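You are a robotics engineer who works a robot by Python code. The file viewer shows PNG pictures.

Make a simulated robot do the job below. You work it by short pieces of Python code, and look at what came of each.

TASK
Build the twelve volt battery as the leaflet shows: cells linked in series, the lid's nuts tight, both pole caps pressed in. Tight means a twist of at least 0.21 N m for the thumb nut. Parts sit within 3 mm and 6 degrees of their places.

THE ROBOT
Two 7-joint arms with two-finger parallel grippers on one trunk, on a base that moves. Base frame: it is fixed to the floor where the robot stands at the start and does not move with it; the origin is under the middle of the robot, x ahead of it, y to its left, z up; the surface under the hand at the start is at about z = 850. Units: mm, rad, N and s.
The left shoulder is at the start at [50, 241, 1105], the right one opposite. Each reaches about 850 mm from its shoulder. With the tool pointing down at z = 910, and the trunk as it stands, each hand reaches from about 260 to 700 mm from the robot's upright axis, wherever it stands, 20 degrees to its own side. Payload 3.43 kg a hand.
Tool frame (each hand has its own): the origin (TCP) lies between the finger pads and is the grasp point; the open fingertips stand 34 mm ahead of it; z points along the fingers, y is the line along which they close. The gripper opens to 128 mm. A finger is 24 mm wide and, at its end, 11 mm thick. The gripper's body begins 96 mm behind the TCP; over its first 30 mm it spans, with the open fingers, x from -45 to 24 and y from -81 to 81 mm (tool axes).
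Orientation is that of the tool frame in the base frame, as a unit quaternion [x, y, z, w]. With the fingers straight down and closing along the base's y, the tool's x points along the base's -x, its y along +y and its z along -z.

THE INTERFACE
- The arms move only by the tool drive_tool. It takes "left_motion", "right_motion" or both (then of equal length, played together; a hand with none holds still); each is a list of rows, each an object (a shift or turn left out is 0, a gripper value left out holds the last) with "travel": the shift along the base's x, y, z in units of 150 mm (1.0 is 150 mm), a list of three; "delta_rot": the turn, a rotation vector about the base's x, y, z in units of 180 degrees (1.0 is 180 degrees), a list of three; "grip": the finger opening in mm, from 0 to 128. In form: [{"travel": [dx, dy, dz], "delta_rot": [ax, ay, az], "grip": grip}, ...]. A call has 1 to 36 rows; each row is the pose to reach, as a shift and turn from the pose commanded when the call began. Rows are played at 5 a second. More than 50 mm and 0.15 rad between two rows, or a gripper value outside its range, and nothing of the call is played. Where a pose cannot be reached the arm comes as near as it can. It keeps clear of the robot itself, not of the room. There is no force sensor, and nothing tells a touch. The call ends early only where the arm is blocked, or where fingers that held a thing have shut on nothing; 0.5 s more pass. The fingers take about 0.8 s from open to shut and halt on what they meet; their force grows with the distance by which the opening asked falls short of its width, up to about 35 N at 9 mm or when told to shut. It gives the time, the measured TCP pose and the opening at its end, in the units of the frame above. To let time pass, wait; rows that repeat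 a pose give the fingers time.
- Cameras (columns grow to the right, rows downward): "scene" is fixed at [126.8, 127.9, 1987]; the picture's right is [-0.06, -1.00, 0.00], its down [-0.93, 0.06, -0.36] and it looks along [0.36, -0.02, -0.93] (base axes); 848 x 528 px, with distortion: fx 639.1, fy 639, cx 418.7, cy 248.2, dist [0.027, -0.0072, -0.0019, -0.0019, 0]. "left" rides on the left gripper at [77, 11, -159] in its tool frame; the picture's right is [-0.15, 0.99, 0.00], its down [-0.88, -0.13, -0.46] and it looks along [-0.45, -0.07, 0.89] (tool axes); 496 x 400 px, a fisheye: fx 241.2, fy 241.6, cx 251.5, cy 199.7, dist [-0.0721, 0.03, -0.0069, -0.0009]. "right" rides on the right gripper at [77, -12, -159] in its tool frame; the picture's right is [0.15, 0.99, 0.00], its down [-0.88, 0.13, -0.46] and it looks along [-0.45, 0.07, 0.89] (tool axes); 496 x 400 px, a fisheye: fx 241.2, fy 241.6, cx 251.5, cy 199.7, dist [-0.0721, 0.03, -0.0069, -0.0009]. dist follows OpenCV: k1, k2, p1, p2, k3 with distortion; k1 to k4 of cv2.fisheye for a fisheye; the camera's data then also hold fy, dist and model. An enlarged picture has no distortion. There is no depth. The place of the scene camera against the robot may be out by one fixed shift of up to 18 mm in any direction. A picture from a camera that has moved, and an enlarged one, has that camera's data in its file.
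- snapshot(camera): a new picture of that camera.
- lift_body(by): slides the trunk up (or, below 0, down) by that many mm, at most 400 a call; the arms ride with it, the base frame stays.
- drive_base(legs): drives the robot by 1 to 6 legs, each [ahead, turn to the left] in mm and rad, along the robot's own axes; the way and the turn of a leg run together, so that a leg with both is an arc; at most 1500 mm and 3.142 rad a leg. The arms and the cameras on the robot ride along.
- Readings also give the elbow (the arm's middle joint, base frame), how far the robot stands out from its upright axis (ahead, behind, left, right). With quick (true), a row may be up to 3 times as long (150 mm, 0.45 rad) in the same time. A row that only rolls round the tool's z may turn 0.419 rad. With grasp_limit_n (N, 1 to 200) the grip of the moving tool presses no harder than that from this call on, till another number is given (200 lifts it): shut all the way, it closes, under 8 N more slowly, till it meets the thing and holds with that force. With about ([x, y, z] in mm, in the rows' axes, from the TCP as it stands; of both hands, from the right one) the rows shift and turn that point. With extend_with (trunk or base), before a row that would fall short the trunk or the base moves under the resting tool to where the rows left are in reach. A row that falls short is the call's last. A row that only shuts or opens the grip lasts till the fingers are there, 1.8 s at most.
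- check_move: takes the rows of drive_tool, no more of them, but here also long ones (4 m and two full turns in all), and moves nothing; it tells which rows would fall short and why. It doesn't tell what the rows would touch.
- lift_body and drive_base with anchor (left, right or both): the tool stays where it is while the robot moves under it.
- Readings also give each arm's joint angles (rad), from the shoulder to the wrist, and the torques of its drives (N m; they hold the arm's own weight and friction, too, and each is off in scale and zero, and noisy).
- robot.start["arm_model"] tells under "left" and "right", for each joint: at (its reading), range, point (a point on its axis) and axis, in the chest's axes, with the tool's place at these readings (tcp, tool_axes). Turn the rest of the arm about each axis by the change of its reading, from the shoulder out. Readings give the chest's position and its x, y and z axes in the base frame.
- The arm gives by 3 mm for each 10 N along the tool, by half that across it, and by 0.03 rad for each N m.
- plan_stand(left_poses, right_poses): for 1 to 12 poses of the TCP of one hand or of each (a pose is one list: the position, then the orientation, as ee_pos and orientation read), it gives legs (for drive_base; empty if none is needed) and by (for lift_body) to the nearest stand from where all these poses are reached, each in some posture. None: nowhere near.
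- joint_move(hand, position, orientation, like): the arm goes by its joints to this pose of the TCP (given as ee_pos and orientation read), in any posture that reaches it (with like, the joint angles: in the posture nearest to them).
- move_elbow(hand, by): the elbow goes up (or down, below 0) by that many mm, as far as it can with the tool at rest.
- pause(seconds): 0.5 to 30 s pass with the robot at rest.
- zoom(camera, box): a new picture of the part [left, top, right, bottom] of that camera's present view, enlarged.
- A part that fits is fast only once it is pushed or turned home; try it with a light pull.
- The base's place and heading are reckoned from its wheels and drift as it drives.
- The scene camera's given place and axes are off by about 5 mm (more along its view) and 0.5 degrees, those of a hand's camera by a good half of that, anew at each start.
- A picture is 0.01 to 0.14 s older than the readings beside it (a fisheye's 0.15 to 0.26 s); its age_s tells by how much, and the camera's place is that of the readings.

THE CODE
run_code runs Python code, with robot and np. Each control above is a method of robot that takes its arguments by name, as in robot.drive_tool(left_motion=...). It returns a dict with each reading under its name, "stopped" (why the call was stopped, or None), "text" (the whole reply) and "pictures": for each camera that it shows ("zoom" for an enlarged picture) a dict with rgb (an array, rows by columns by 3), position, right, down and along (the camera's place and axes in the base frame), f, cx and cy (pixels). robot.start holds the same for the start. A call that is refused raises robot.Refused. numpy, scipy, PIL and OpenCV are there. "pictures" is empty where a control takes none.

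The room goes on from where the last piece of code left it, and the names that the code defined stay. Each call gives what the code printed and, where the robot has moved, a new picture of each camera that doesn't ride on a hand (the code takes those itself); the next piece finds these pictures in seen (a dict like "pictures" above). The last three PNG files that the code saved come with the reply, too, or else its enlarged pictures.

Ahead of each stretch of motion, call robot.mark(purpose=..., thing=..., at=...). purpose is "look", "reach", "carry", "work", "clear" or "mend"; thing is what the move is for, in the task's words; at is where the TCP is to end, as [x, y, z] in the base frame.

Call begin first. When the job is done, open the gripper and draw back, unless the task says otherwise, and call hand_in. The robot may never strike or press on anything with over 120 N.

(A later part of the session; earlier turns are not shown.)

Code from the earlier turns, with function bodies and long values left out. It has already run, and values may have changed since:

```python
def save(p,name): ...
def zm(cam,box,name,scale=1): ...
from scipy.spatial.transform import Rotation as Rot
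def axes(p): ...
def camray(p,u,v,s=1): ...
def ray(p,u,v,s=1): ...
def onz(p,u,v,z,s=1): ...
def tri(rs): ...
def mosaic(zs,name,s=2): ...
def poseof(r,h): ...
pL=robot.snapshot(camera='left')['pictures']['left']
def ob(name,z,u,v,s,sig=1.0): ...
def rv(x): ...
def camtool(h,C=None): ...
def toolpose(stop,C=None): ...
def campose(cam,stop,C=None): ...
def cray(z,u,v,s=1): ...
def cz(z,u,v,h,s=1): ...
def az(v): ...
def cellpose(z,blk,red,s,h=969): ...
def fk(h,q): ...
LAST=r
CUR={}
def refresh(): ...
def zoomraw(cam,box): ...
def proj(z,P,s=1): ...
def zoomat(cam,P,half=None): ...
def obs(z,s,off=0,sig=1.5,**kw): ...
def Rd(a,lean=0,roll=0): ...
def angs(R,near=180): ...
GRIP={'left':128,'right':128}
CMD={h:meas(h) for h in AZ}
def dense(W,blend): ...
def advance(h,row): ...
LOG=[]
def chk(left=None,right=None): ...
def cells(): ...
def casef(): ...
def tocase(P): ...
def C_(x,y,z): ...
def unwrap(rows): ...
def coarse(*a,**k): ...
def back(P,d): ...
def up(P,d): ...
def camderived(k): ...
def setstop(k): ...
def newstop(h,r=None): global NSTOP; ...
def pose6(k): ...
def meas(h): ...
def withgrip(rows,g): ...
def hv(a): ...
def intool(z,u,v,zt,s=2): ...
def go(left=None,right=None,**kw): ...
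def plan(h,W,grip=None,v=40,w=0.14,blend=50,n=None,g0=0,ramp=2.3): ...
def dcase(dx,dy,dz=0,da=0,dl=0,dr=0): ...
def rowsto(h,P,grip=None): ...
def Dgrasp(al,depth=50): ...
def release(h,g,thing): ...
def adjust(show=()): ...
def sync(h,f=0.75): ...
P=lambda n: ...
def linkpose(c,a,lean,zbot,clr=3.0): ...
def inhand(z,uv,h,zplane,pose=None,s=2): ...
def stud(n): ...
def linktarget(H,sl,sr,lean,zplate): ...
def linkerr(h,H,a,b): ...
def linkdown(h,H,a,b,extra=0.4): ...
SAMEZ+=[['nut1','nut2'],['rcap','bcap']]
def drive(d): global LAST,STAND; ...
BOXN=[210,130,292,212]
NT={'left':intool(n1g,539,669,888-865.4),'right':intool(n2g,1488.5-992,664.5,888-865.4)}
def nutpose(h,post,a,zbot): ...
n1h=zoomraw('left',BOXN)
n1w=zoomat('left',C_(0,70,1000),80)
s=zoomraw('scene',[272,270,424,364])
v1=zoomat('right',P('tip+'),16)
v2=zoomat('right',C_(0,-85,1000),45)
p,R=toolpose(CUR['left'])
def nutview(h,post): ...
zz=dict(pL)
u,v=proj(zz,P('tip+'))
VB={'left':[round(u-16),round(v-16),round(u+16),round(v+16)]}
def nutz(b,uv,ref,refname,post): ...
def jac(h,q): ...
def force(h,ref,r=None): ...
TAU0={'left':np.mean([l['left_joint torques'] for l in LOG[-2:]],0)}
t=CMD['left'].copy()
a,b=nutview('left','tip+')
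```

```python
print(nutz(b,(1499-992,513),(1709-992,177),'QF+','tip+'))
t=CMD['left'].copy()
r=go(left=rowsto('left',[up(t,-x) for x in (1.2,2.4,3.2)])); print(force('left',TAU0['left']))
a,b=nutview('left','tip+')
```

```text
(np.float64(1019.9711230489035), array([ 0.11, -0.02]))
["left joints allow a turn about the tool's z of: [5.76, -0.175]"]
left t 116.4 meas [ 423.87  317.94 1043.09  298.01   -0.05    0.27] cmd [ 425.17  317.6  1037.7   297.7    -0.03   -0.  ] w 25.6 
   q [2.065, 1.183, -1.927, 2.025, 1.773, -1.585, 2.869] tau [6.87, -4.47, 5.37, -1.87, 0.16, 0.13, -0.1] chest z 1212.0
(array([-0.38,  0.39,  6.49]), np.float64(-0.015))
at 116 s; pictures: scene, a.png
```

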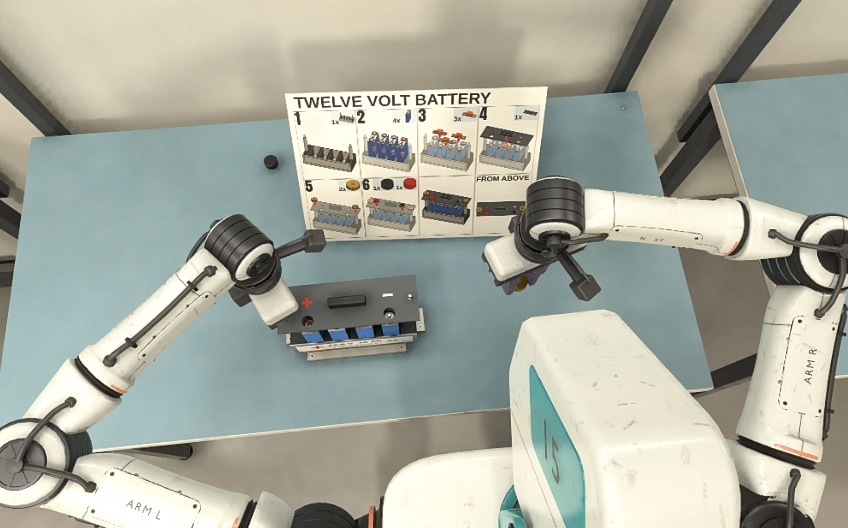

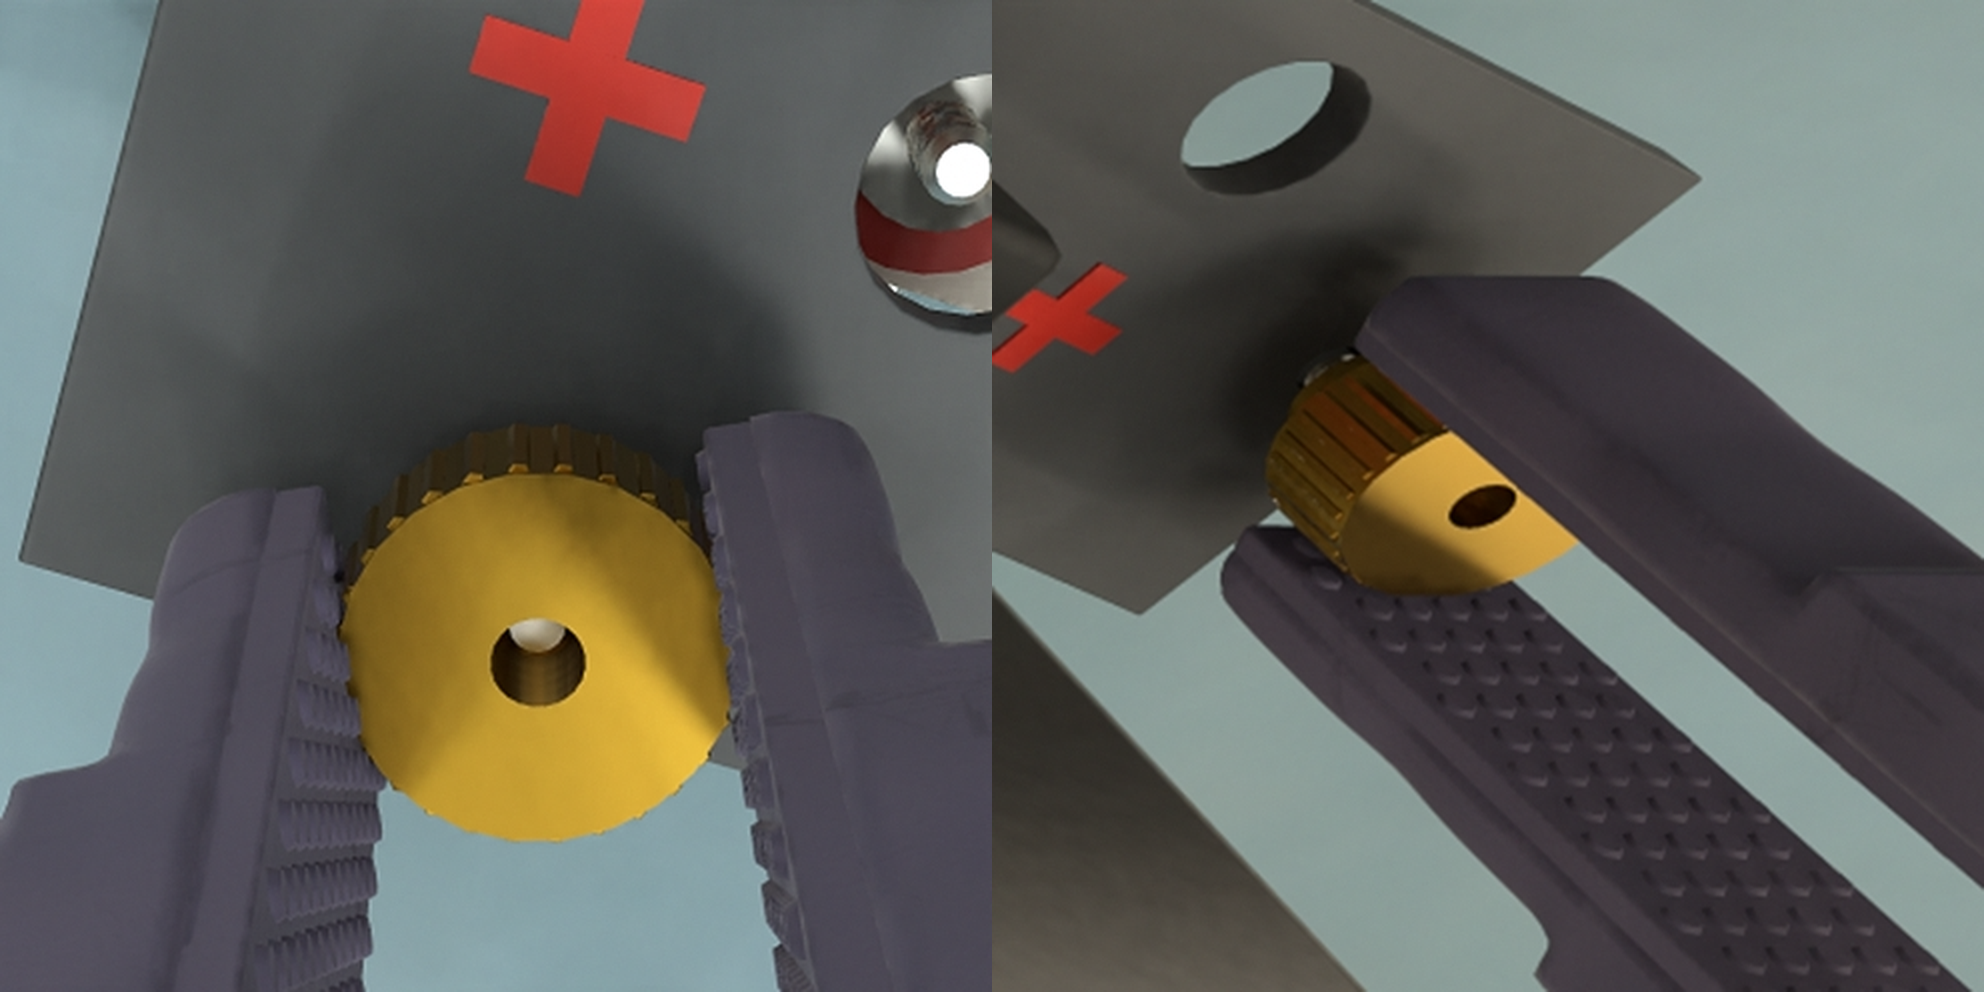

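```python
print(nutz(b,(1482-992,506),(1701-992,179),'QF+','tip+'))
def turn(h,deg,step=18,**kw):
    n=int(np.ceil(abs(deg)/step)); t=CMD[h].copy()
    rows=[{'delta_rot':[0,0,deg*(i+1)/n/180],'grip':float(GRIP[h])} for i in range(n)]
    r=go(**{h:rows},**kw); print('   F,dtau7',force(h,TAU0[h])); return r
robot.mark(purpose='work',thing='thumb nut on the + post',at=CMD['left'][:3].tolist())
r=turn('left',-100,17)
a,b=nutview('left','tip+')
```

```text
(np.float64(1018.8164600026896), array([ 0.06, -0.01]))
["left joints allow a turn about the tool's z of: [4.014, -1.92]"]
left t 118.0 meas [ 425.39  318.04 1041.65  198.     -0.3     0.07] cmd [ 425.17  317.6  1037.7   197.7    -0.03   -0.  ] w 25.1 
   q [2.019, 1.192, -1.873, 2.021, 1.765, -1.602, 1.122] tau [6.36, -4.29, 5.87, -1.46, 0.04, 0.21, -0.14] chest z 1210.9
   F,dtau7 (array([-0.75,  0.56,  6.37]), np.float64(-0.05500000000000001))
at 118 s; pictures: scene, a.png
```

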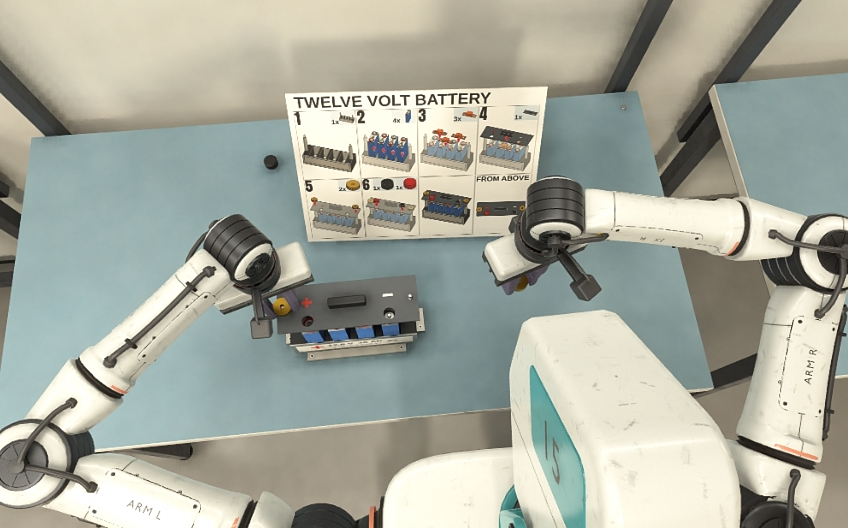

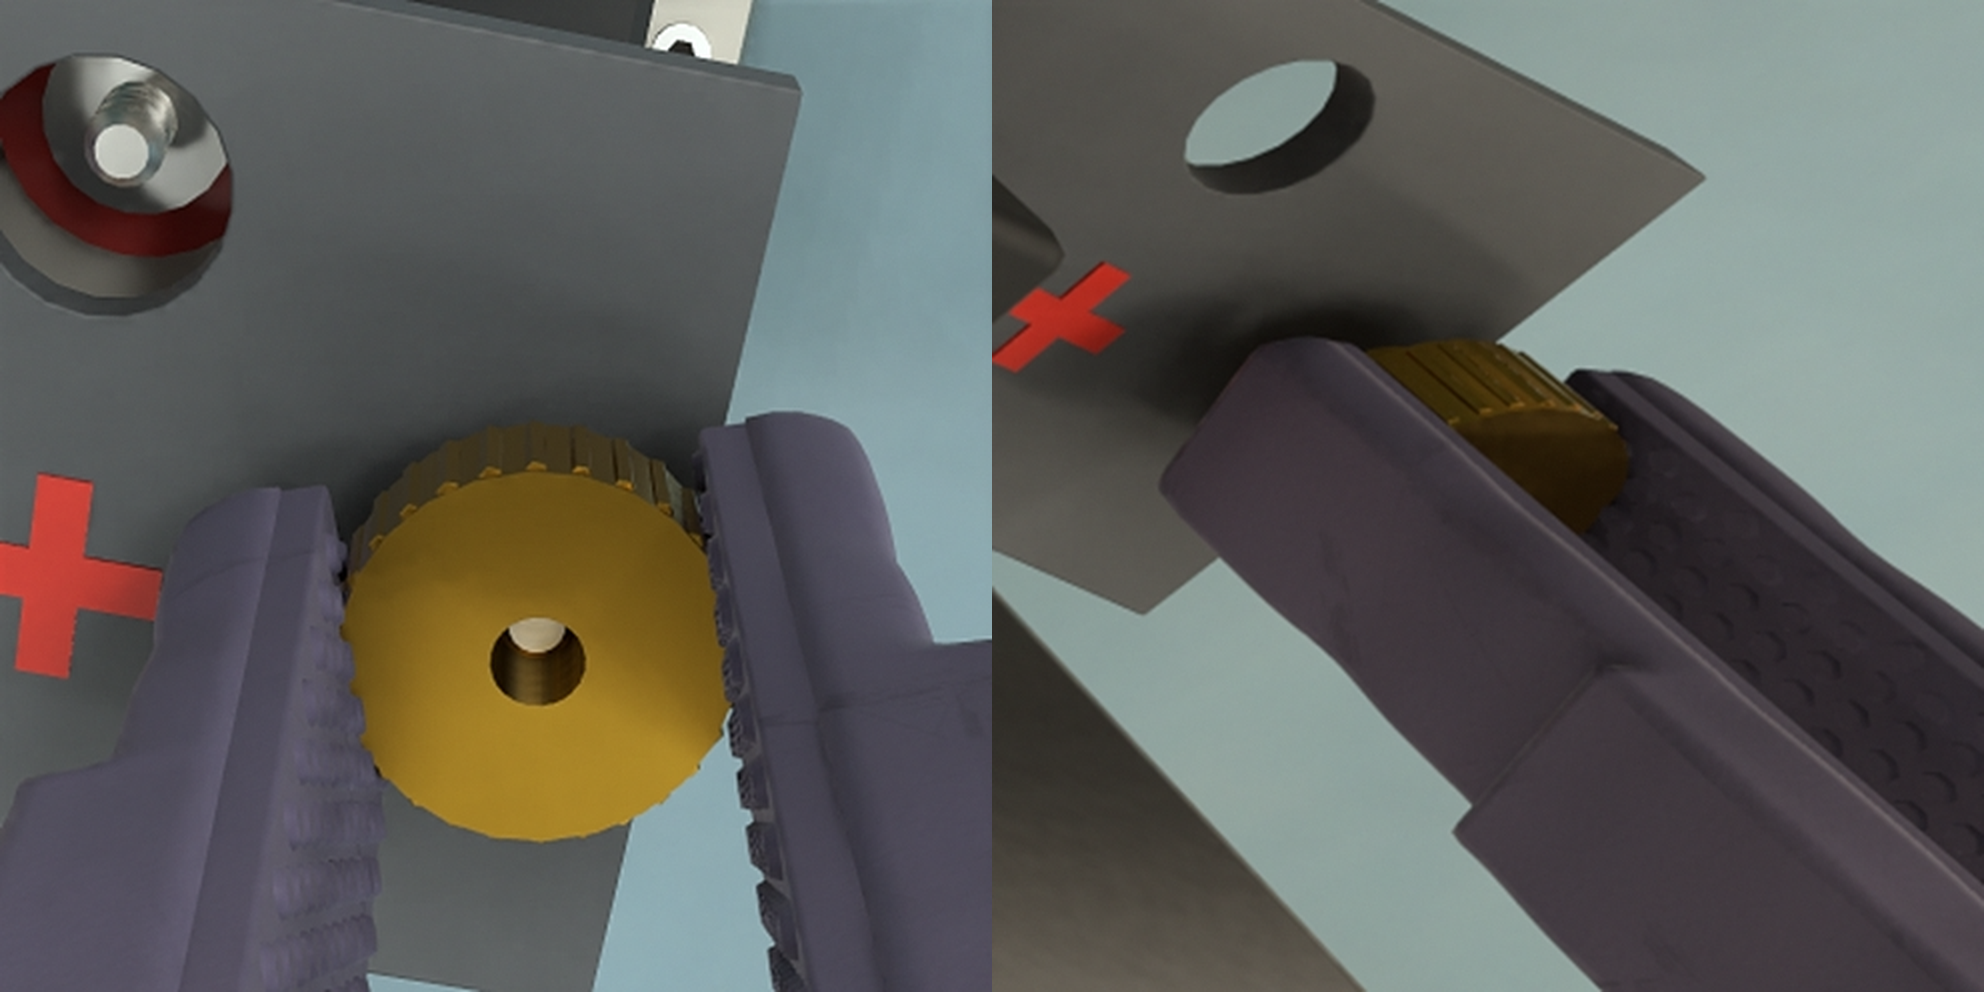

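```python
r=turn('left',-112,19); a1_=zoomraw('left',BOXN); b1_=zoomraw('right',VB['left']); mosaic([a1_,b1_],'b.png',2)
if abs(force('left',TAU0['left'])[1])<0.17:
    r=turn('left',-110,19)
a,b=nutview('left','tip+')
```

```text
["left joints allow a turn about the tool's z of: [2.094, -3.84]"]
left t 119.7 meas [ 425.52  317.93 1041.33   86.09   -0.1     0.2 ] cmd [ 425.17  317.6  1037.7    85.7    -0.03   -0.  ] w 25.1 
   q [1.939, 1.194, -1.784, 2.011, 1.752, -1.634, -0.831] tau [6.49, -3.0, 4.91, -2.11, -0.82, 0.18, -0.02] chest z 1211.2
   F,dtau7 (array([-3.13, -2.12,  9.18]), np.float64(0.065))
["left joints allow a turn about the tool's z of: [0.175, -5.76]"]
left t 121.4 meas [ 424.87  317.88 1040.74  -24.13   -0.05    0.17] cmd [ 425.17  317.6  1037.7   -24.3    -0.03   -0.  ] w 25.1 
   q [1.918, 1.196, -1.756, 2.019, 1.74, -1.642, -2.745] tau [7.25, -3.38, 5.85, -2.75, -0.56, 0.12, -0.09] chest z 1211.1
   F,dtau7 (array([-2.53, -1.79,  5.8 ]), np.float64(-0.0049999999999999906))
at 121 s; pictures: scene, b.png, a.png
```

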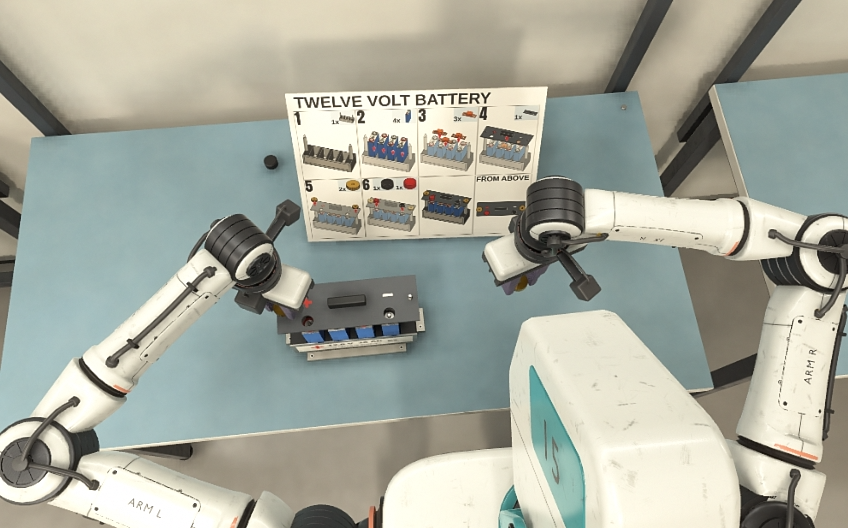

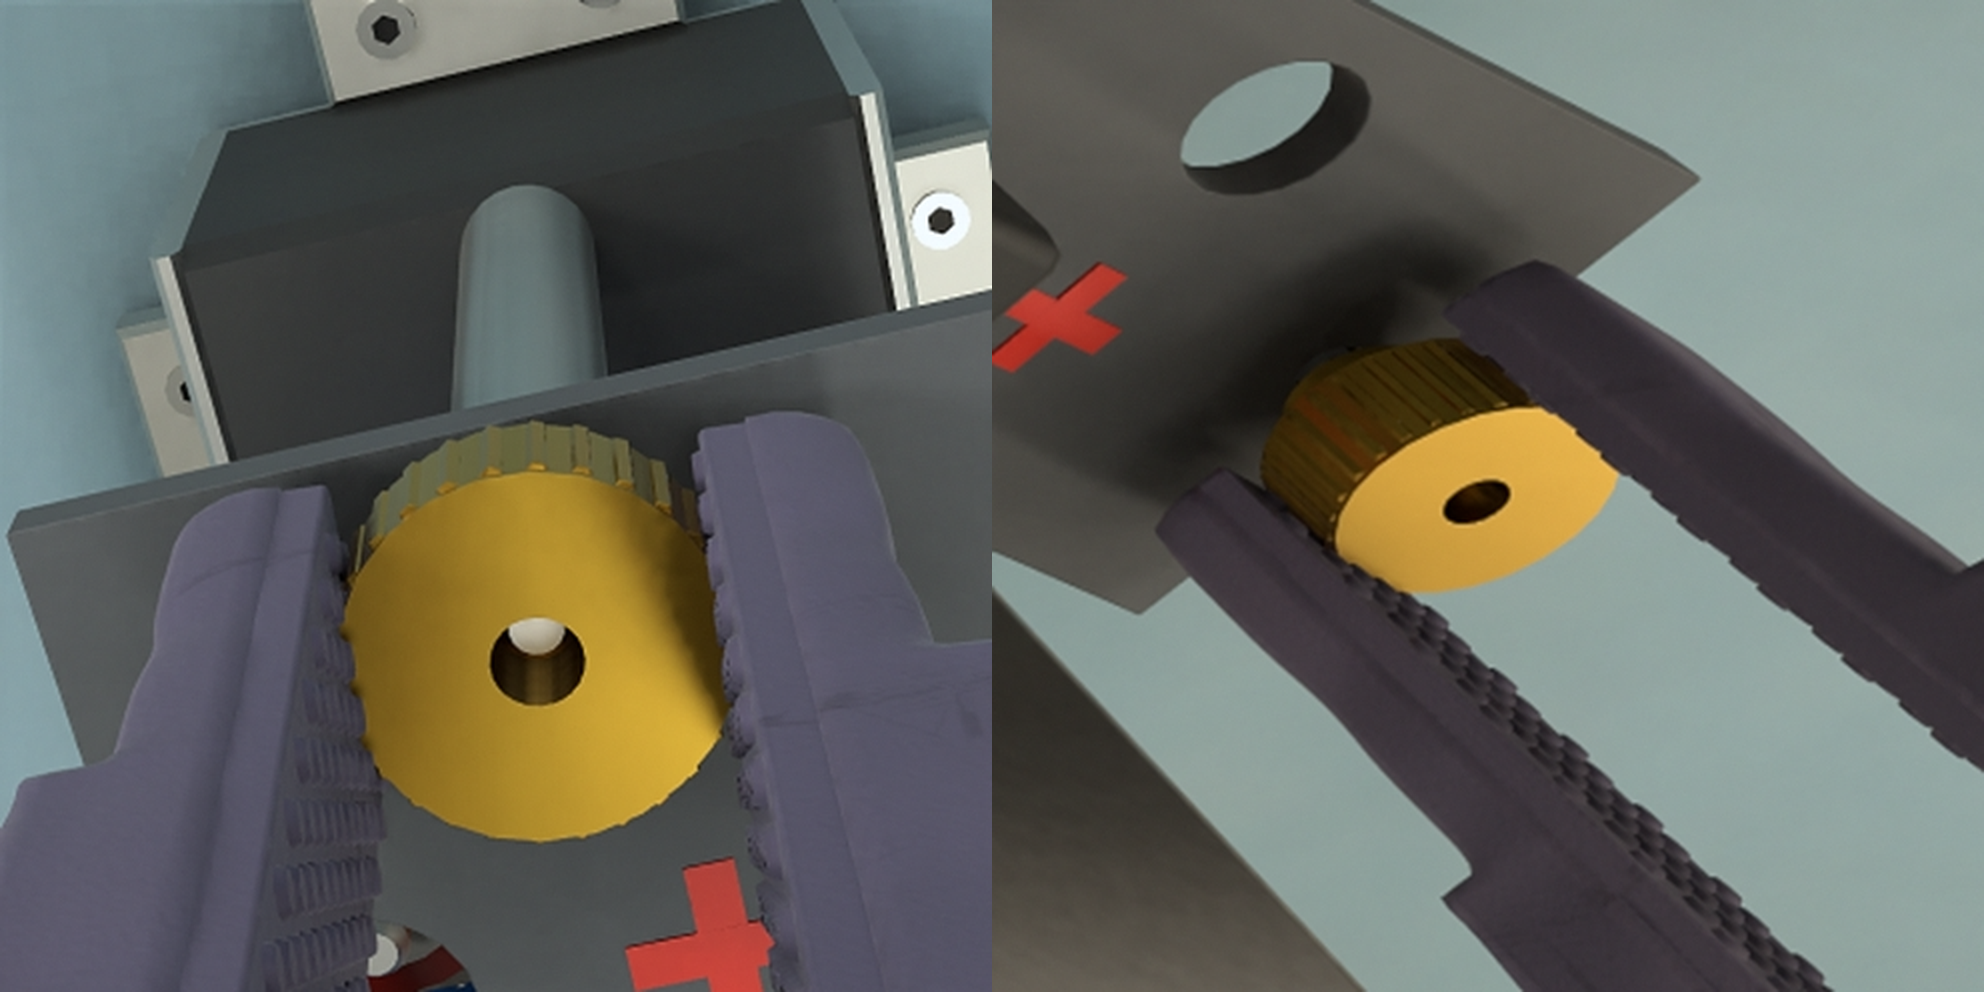

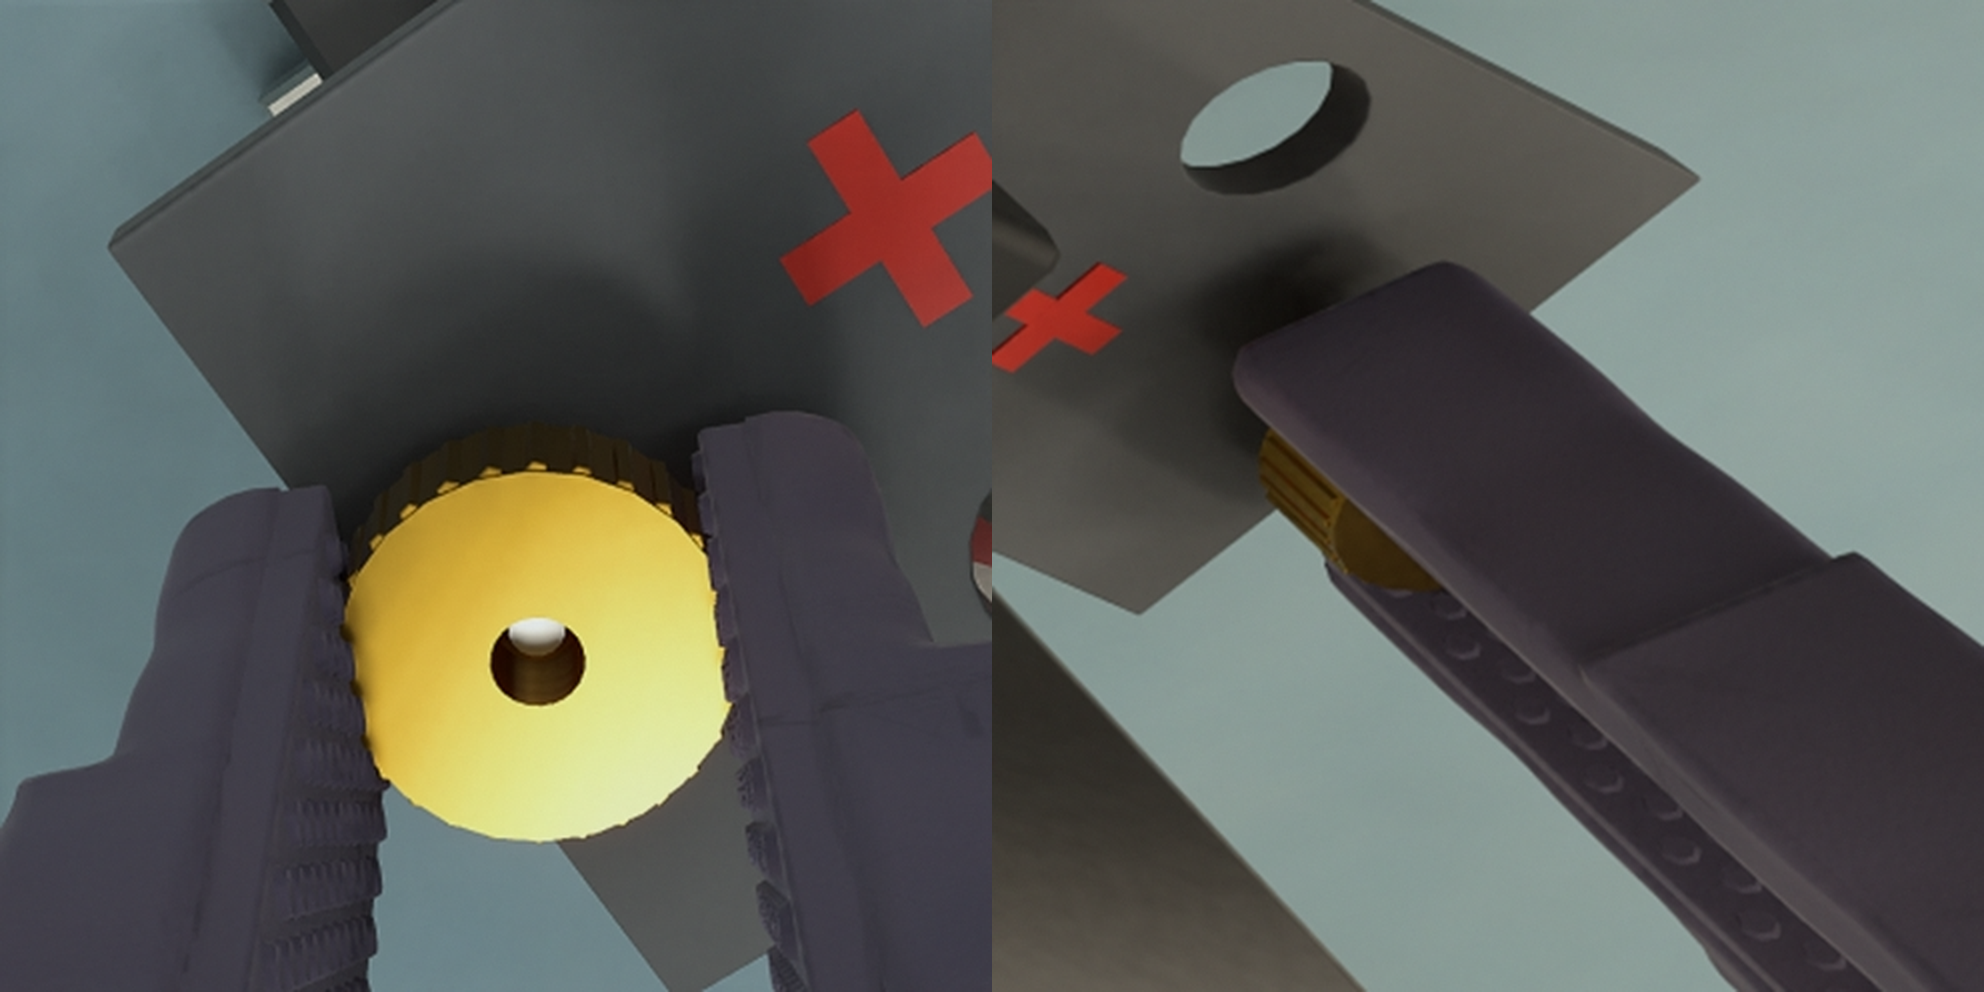

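```python
print(nutz(b1_,(1476.5-992,501.5),(1700-992,179),'QF+','tip+'))
def rewind(h,deg=315,lim=16):
    n=int(np.ceil(deg/23.0))
    rows=[{'grip':42.0}]+[{'delta_rot':[0,0,deg*(i+1)/n/180],'grip':42.0} for i in range(n)]
    rows+=[dict(rows[-1]),dict(rows[-1],grip=0.0)]
    r=go(**{h:rows},grasp_limit_n=lim); print('   F,dtau7',force(h,TAU0[h])); return r
r=rewind('left'); a1_=zoomraw('left',BOXN); b1_=zoomraw('right',VB['left']); mosaic([a1_,b1_],'b.png',2)
if not r['stopped'] and r['left_gripper_width']<29:
    r=turn('left',-315,20)
a,b=nutview('left','tip+')
```

```text
(np.float64(1018.2825288968614), array([ 0.16, -0.03]))
["left joints allow a turn about the tool's z of: [5.76, -0.175]"]
left t 126.7 meas [ 424.64  318.11 1038.23  290.76   -0.2     0.18] cmd [ 425.17  317.6  1037.7   290.7    -0.03    0.  ] w 25.4 
   q [2.046, 1.185, -1.916, 2.025, 1.765, -1.585, 2.742] tau [8.7, -4.61, 7.68, -2.65, -0.29, 0.43, -0.09] chest z 1210.7
   F,dtau7 (array([-2.55,  0.1 ,  0.72]), np.float64(-0.0049999999999999906))
["left joints allow a turn about the tool's z of: [0.175, -5.76]"]
left t 130.3 meas [ 424.54  317.39 1037.8   -24.22   -0.12    0.16] cmd [ 425.17  317.6  1037.7   -24.3    -0.03    0.  ] w 25.6 
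   q [1.901, 1.201, -1.747, 2.023, 1.733, -1.639, -2.747] tau [9.6, -2.38, 8.31, -2.54, -0.7, -0.12, -0.14] chest z 1210.5
   F,dtau7 (array([-1.95, -2.76, -2.23]), np.float64(-0.05500000000000001))
at 130 s; pictures: scene, b.png, a.png
```

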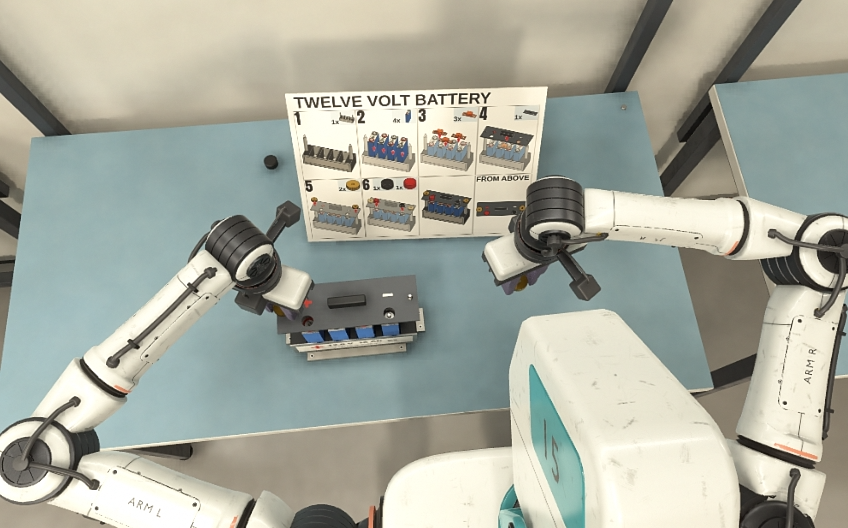

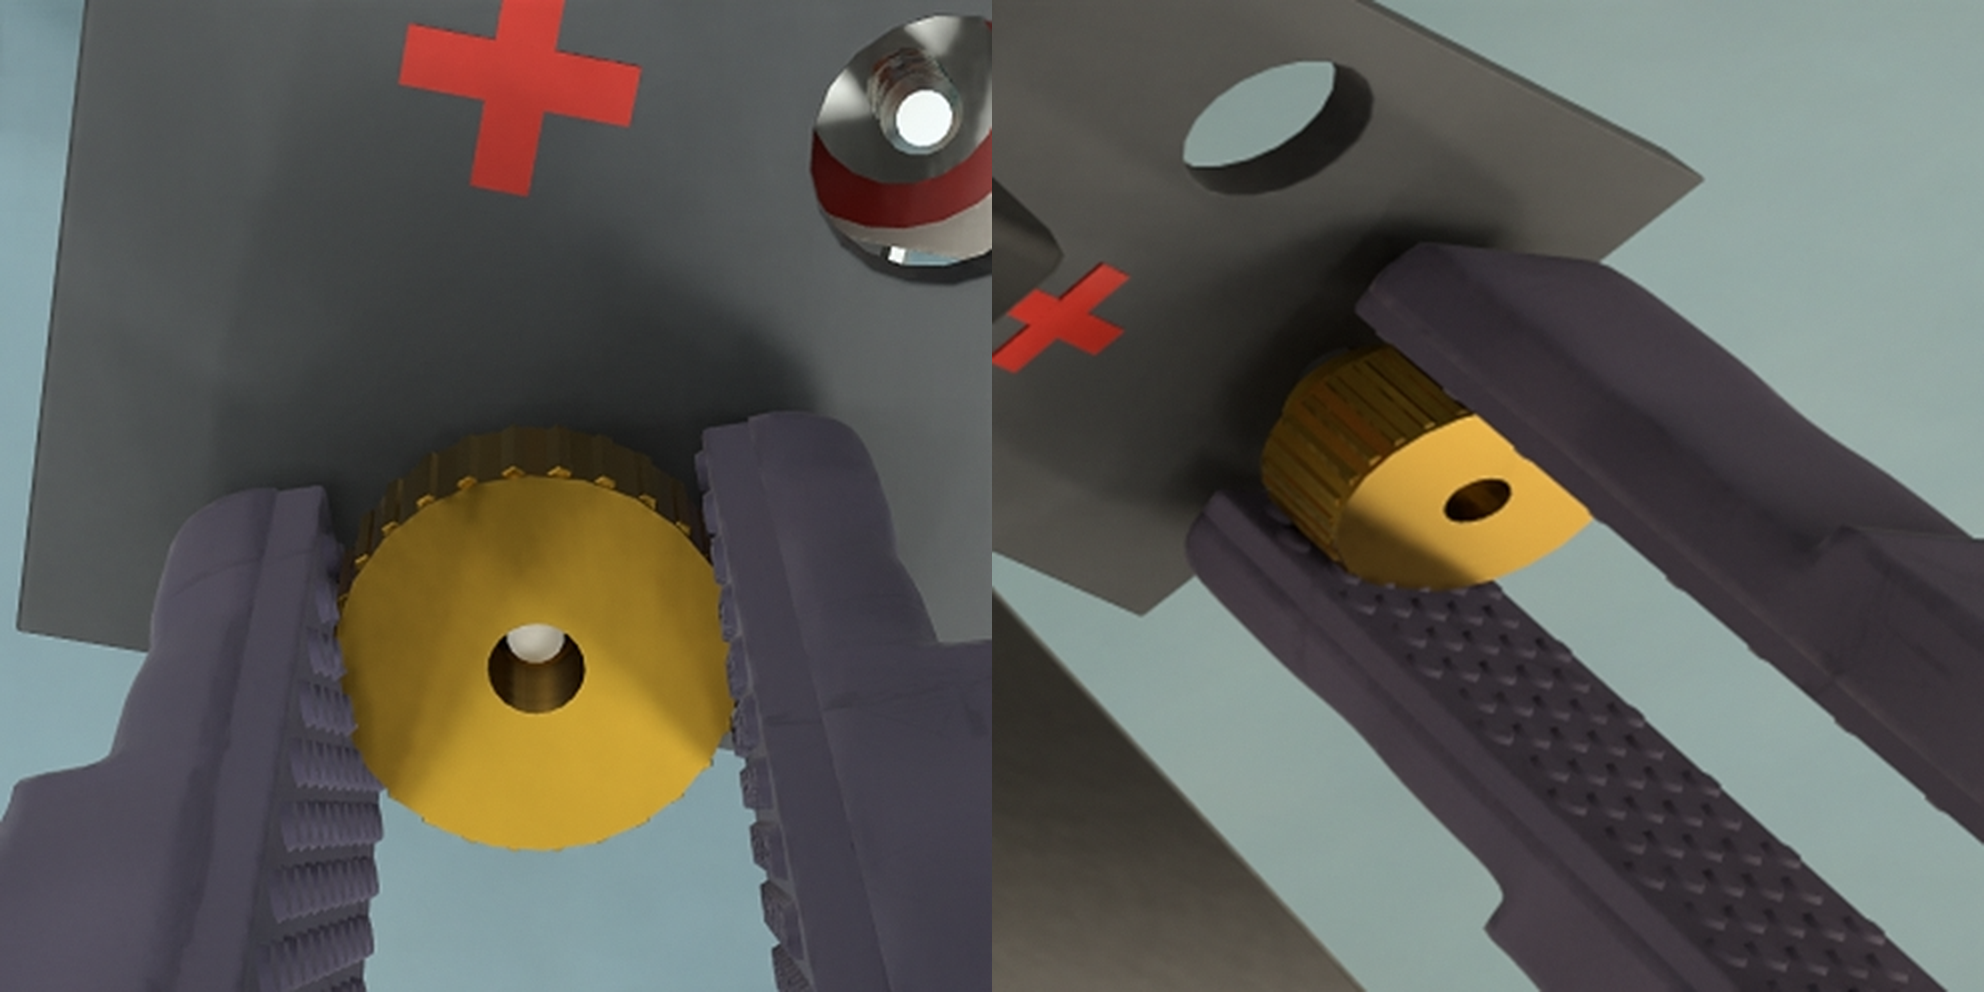

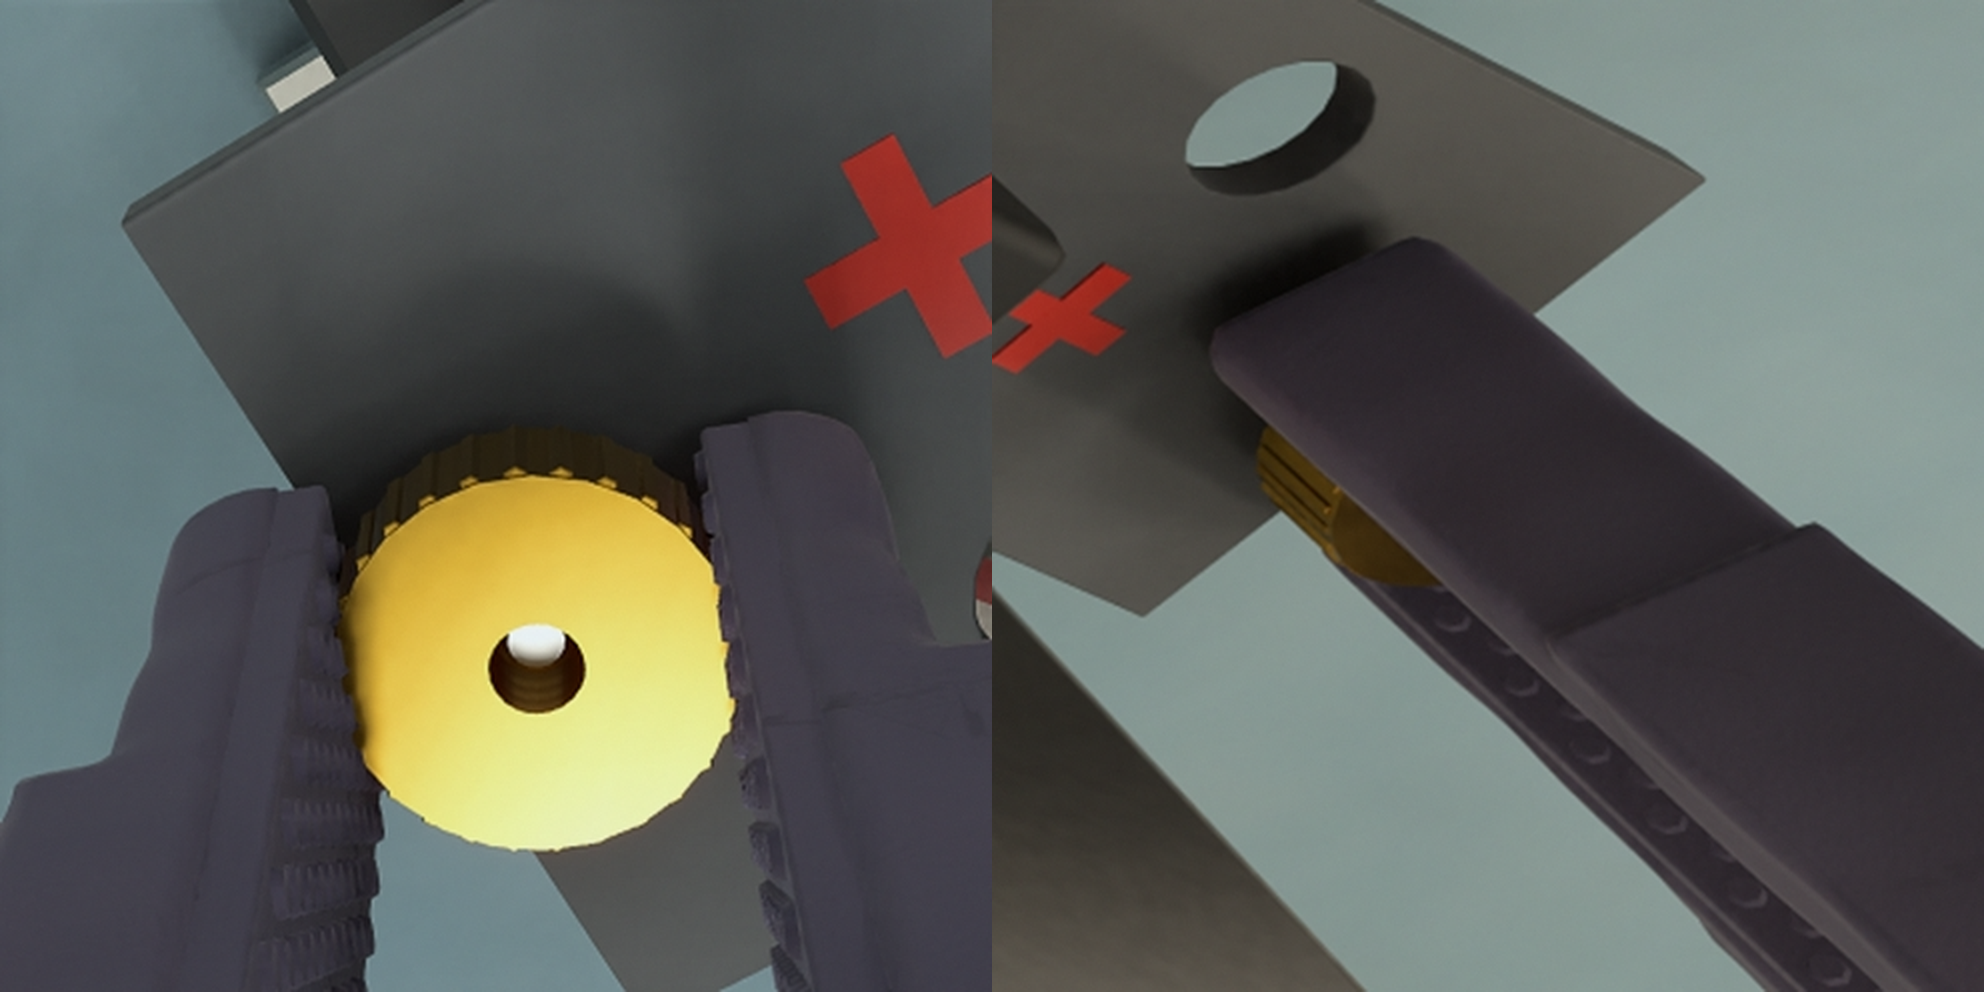

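```python
import inspect
robot.mark(purpose='work',thing='thumb nut on the + post',at=CMD['left'][:3].tolist())
r=rewind('left')
a,b=nutview('left','tip+')
print(CMD['left'],meas('left'),r['left_joint angles'],r['left_joint torques'])
```

```text
["left joints allow a turn about the tool's z of: [5.76, -0.175]"]
left t 135.5 meas [ 424.77  317.31 1038.02  290.89   -0.28    0.08] cmd [ 425.17  317.6  1037.7   290.7    -0.03    0.  ] w 25.6 
   q [2.059, 1.182, -1.937, 2.023, 1.77, -1.576, 2.744] tau [8.9, -4.27, 7.24, -1.81, 0.12, 0.0, -0.08] chest z 1213.4
   F,dtau7 (array([0.1 , 0.05, 0.14]), np.float64(0.0050000000000000044))
[ 425.17  317.6  1037.7   290.7    -0.03    0.  ] [ 424.77  317.31 1038.02  290.89   -0.28    0.08] [2.059, 1.182, -1.937, 2.023, 1.77, -1.576, 2.744] [8.9, -4.27, 7.24, -1.81, 0.12, 0.0, -0.08]
at 136 s; pictures: scene, a.png
```

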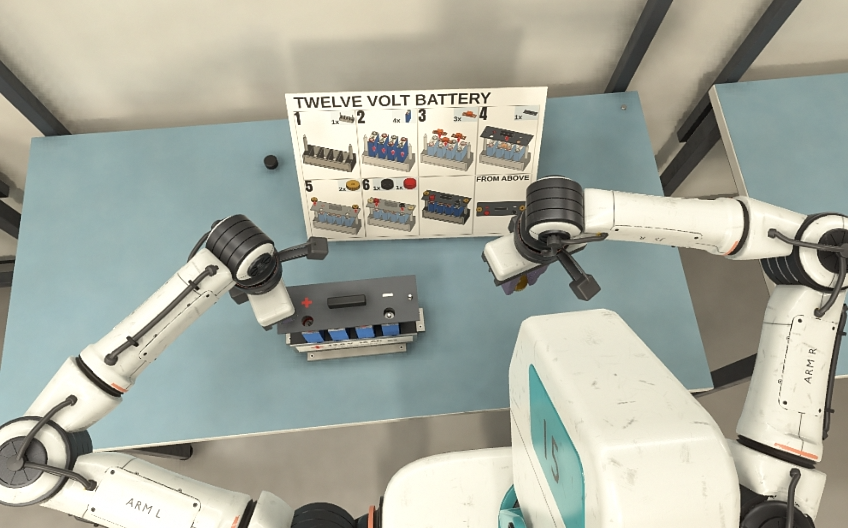

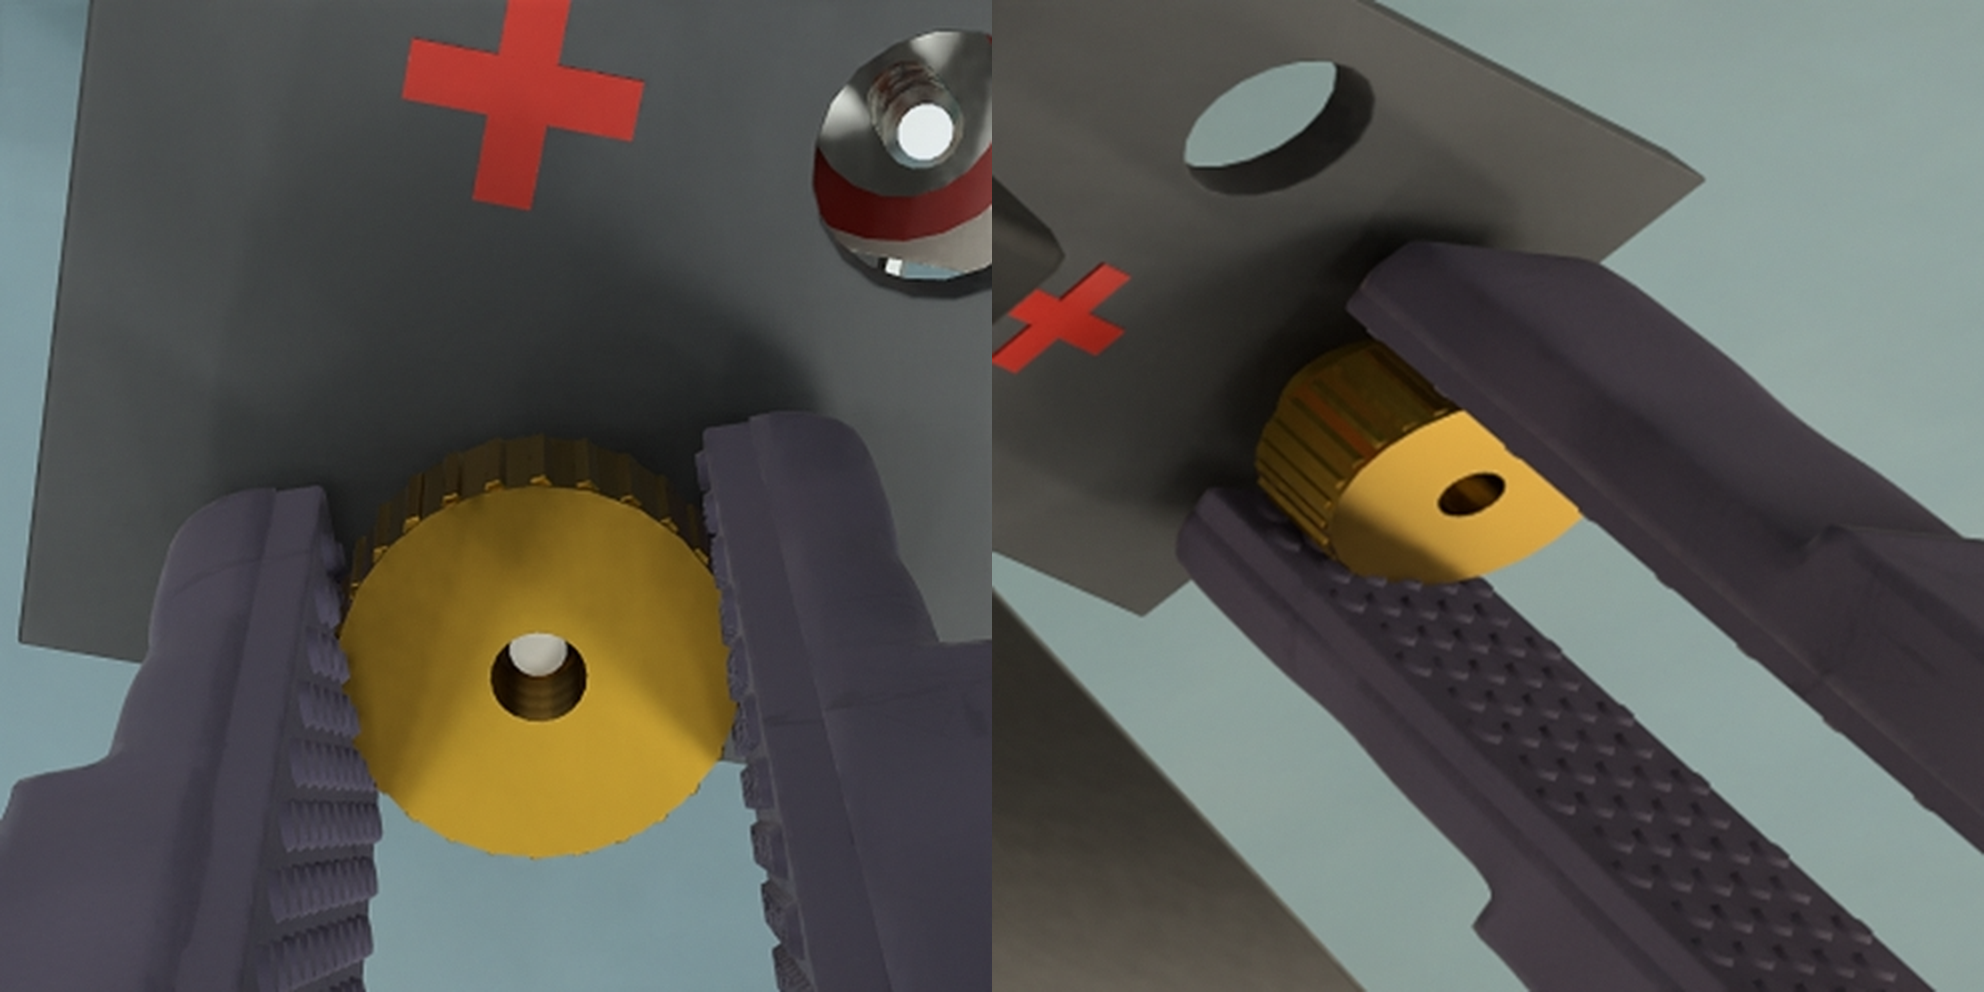

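```python
r=turn('left',-180)
if abs(force('left',TAU0['left'])[1])<0.15:
    r=turn('left',-135)
a,b=nutview('left','tip+')
```

```text
["left joints allow a turn about the tool's z of: [2.618, -3.316]"]
left t 138.0 meas [ 425.28  318.02 1037.89  111.07   -0.1     0.08] cmd [ 425.17  317.6  1037.7   110.7    -0.03   -0.  ] w 25.5 
   q [1.962, 1.196, -1.82, 2.019, 1.751, -1.613, -0.393] tau [9.57, -3.56, 8.18, -2.26, -0.07, -0.09, -0.13] chest z 1213.0
   F,dtau7 (array([-0.25, -0.89, -2.63]), np.float64(-0.045))
["left joints allow a turn about the tool's z of: [0.175, -5.76]"]
left t 140.0 meas [ 425.02  317.61 1037.63  -24.2    -0.14    0.07] cmd [ 425.17  317.6  1037.7   -24.3    -0.03   -0.  ] w 25.5 
   q [1.906, 1.199, -1.754, 2.023, 1.735, -1.637, -2.745] tau [10.01, -1.7, 8.66, -1.97, -0.22, -0.77, -0.14] chest z 1211.7
   F,dtau7 (array([ 1.46, -3.37, -5.39]), np.float64(-0.05500000000000001))
at 140 s; pictures: scene, a.png
```

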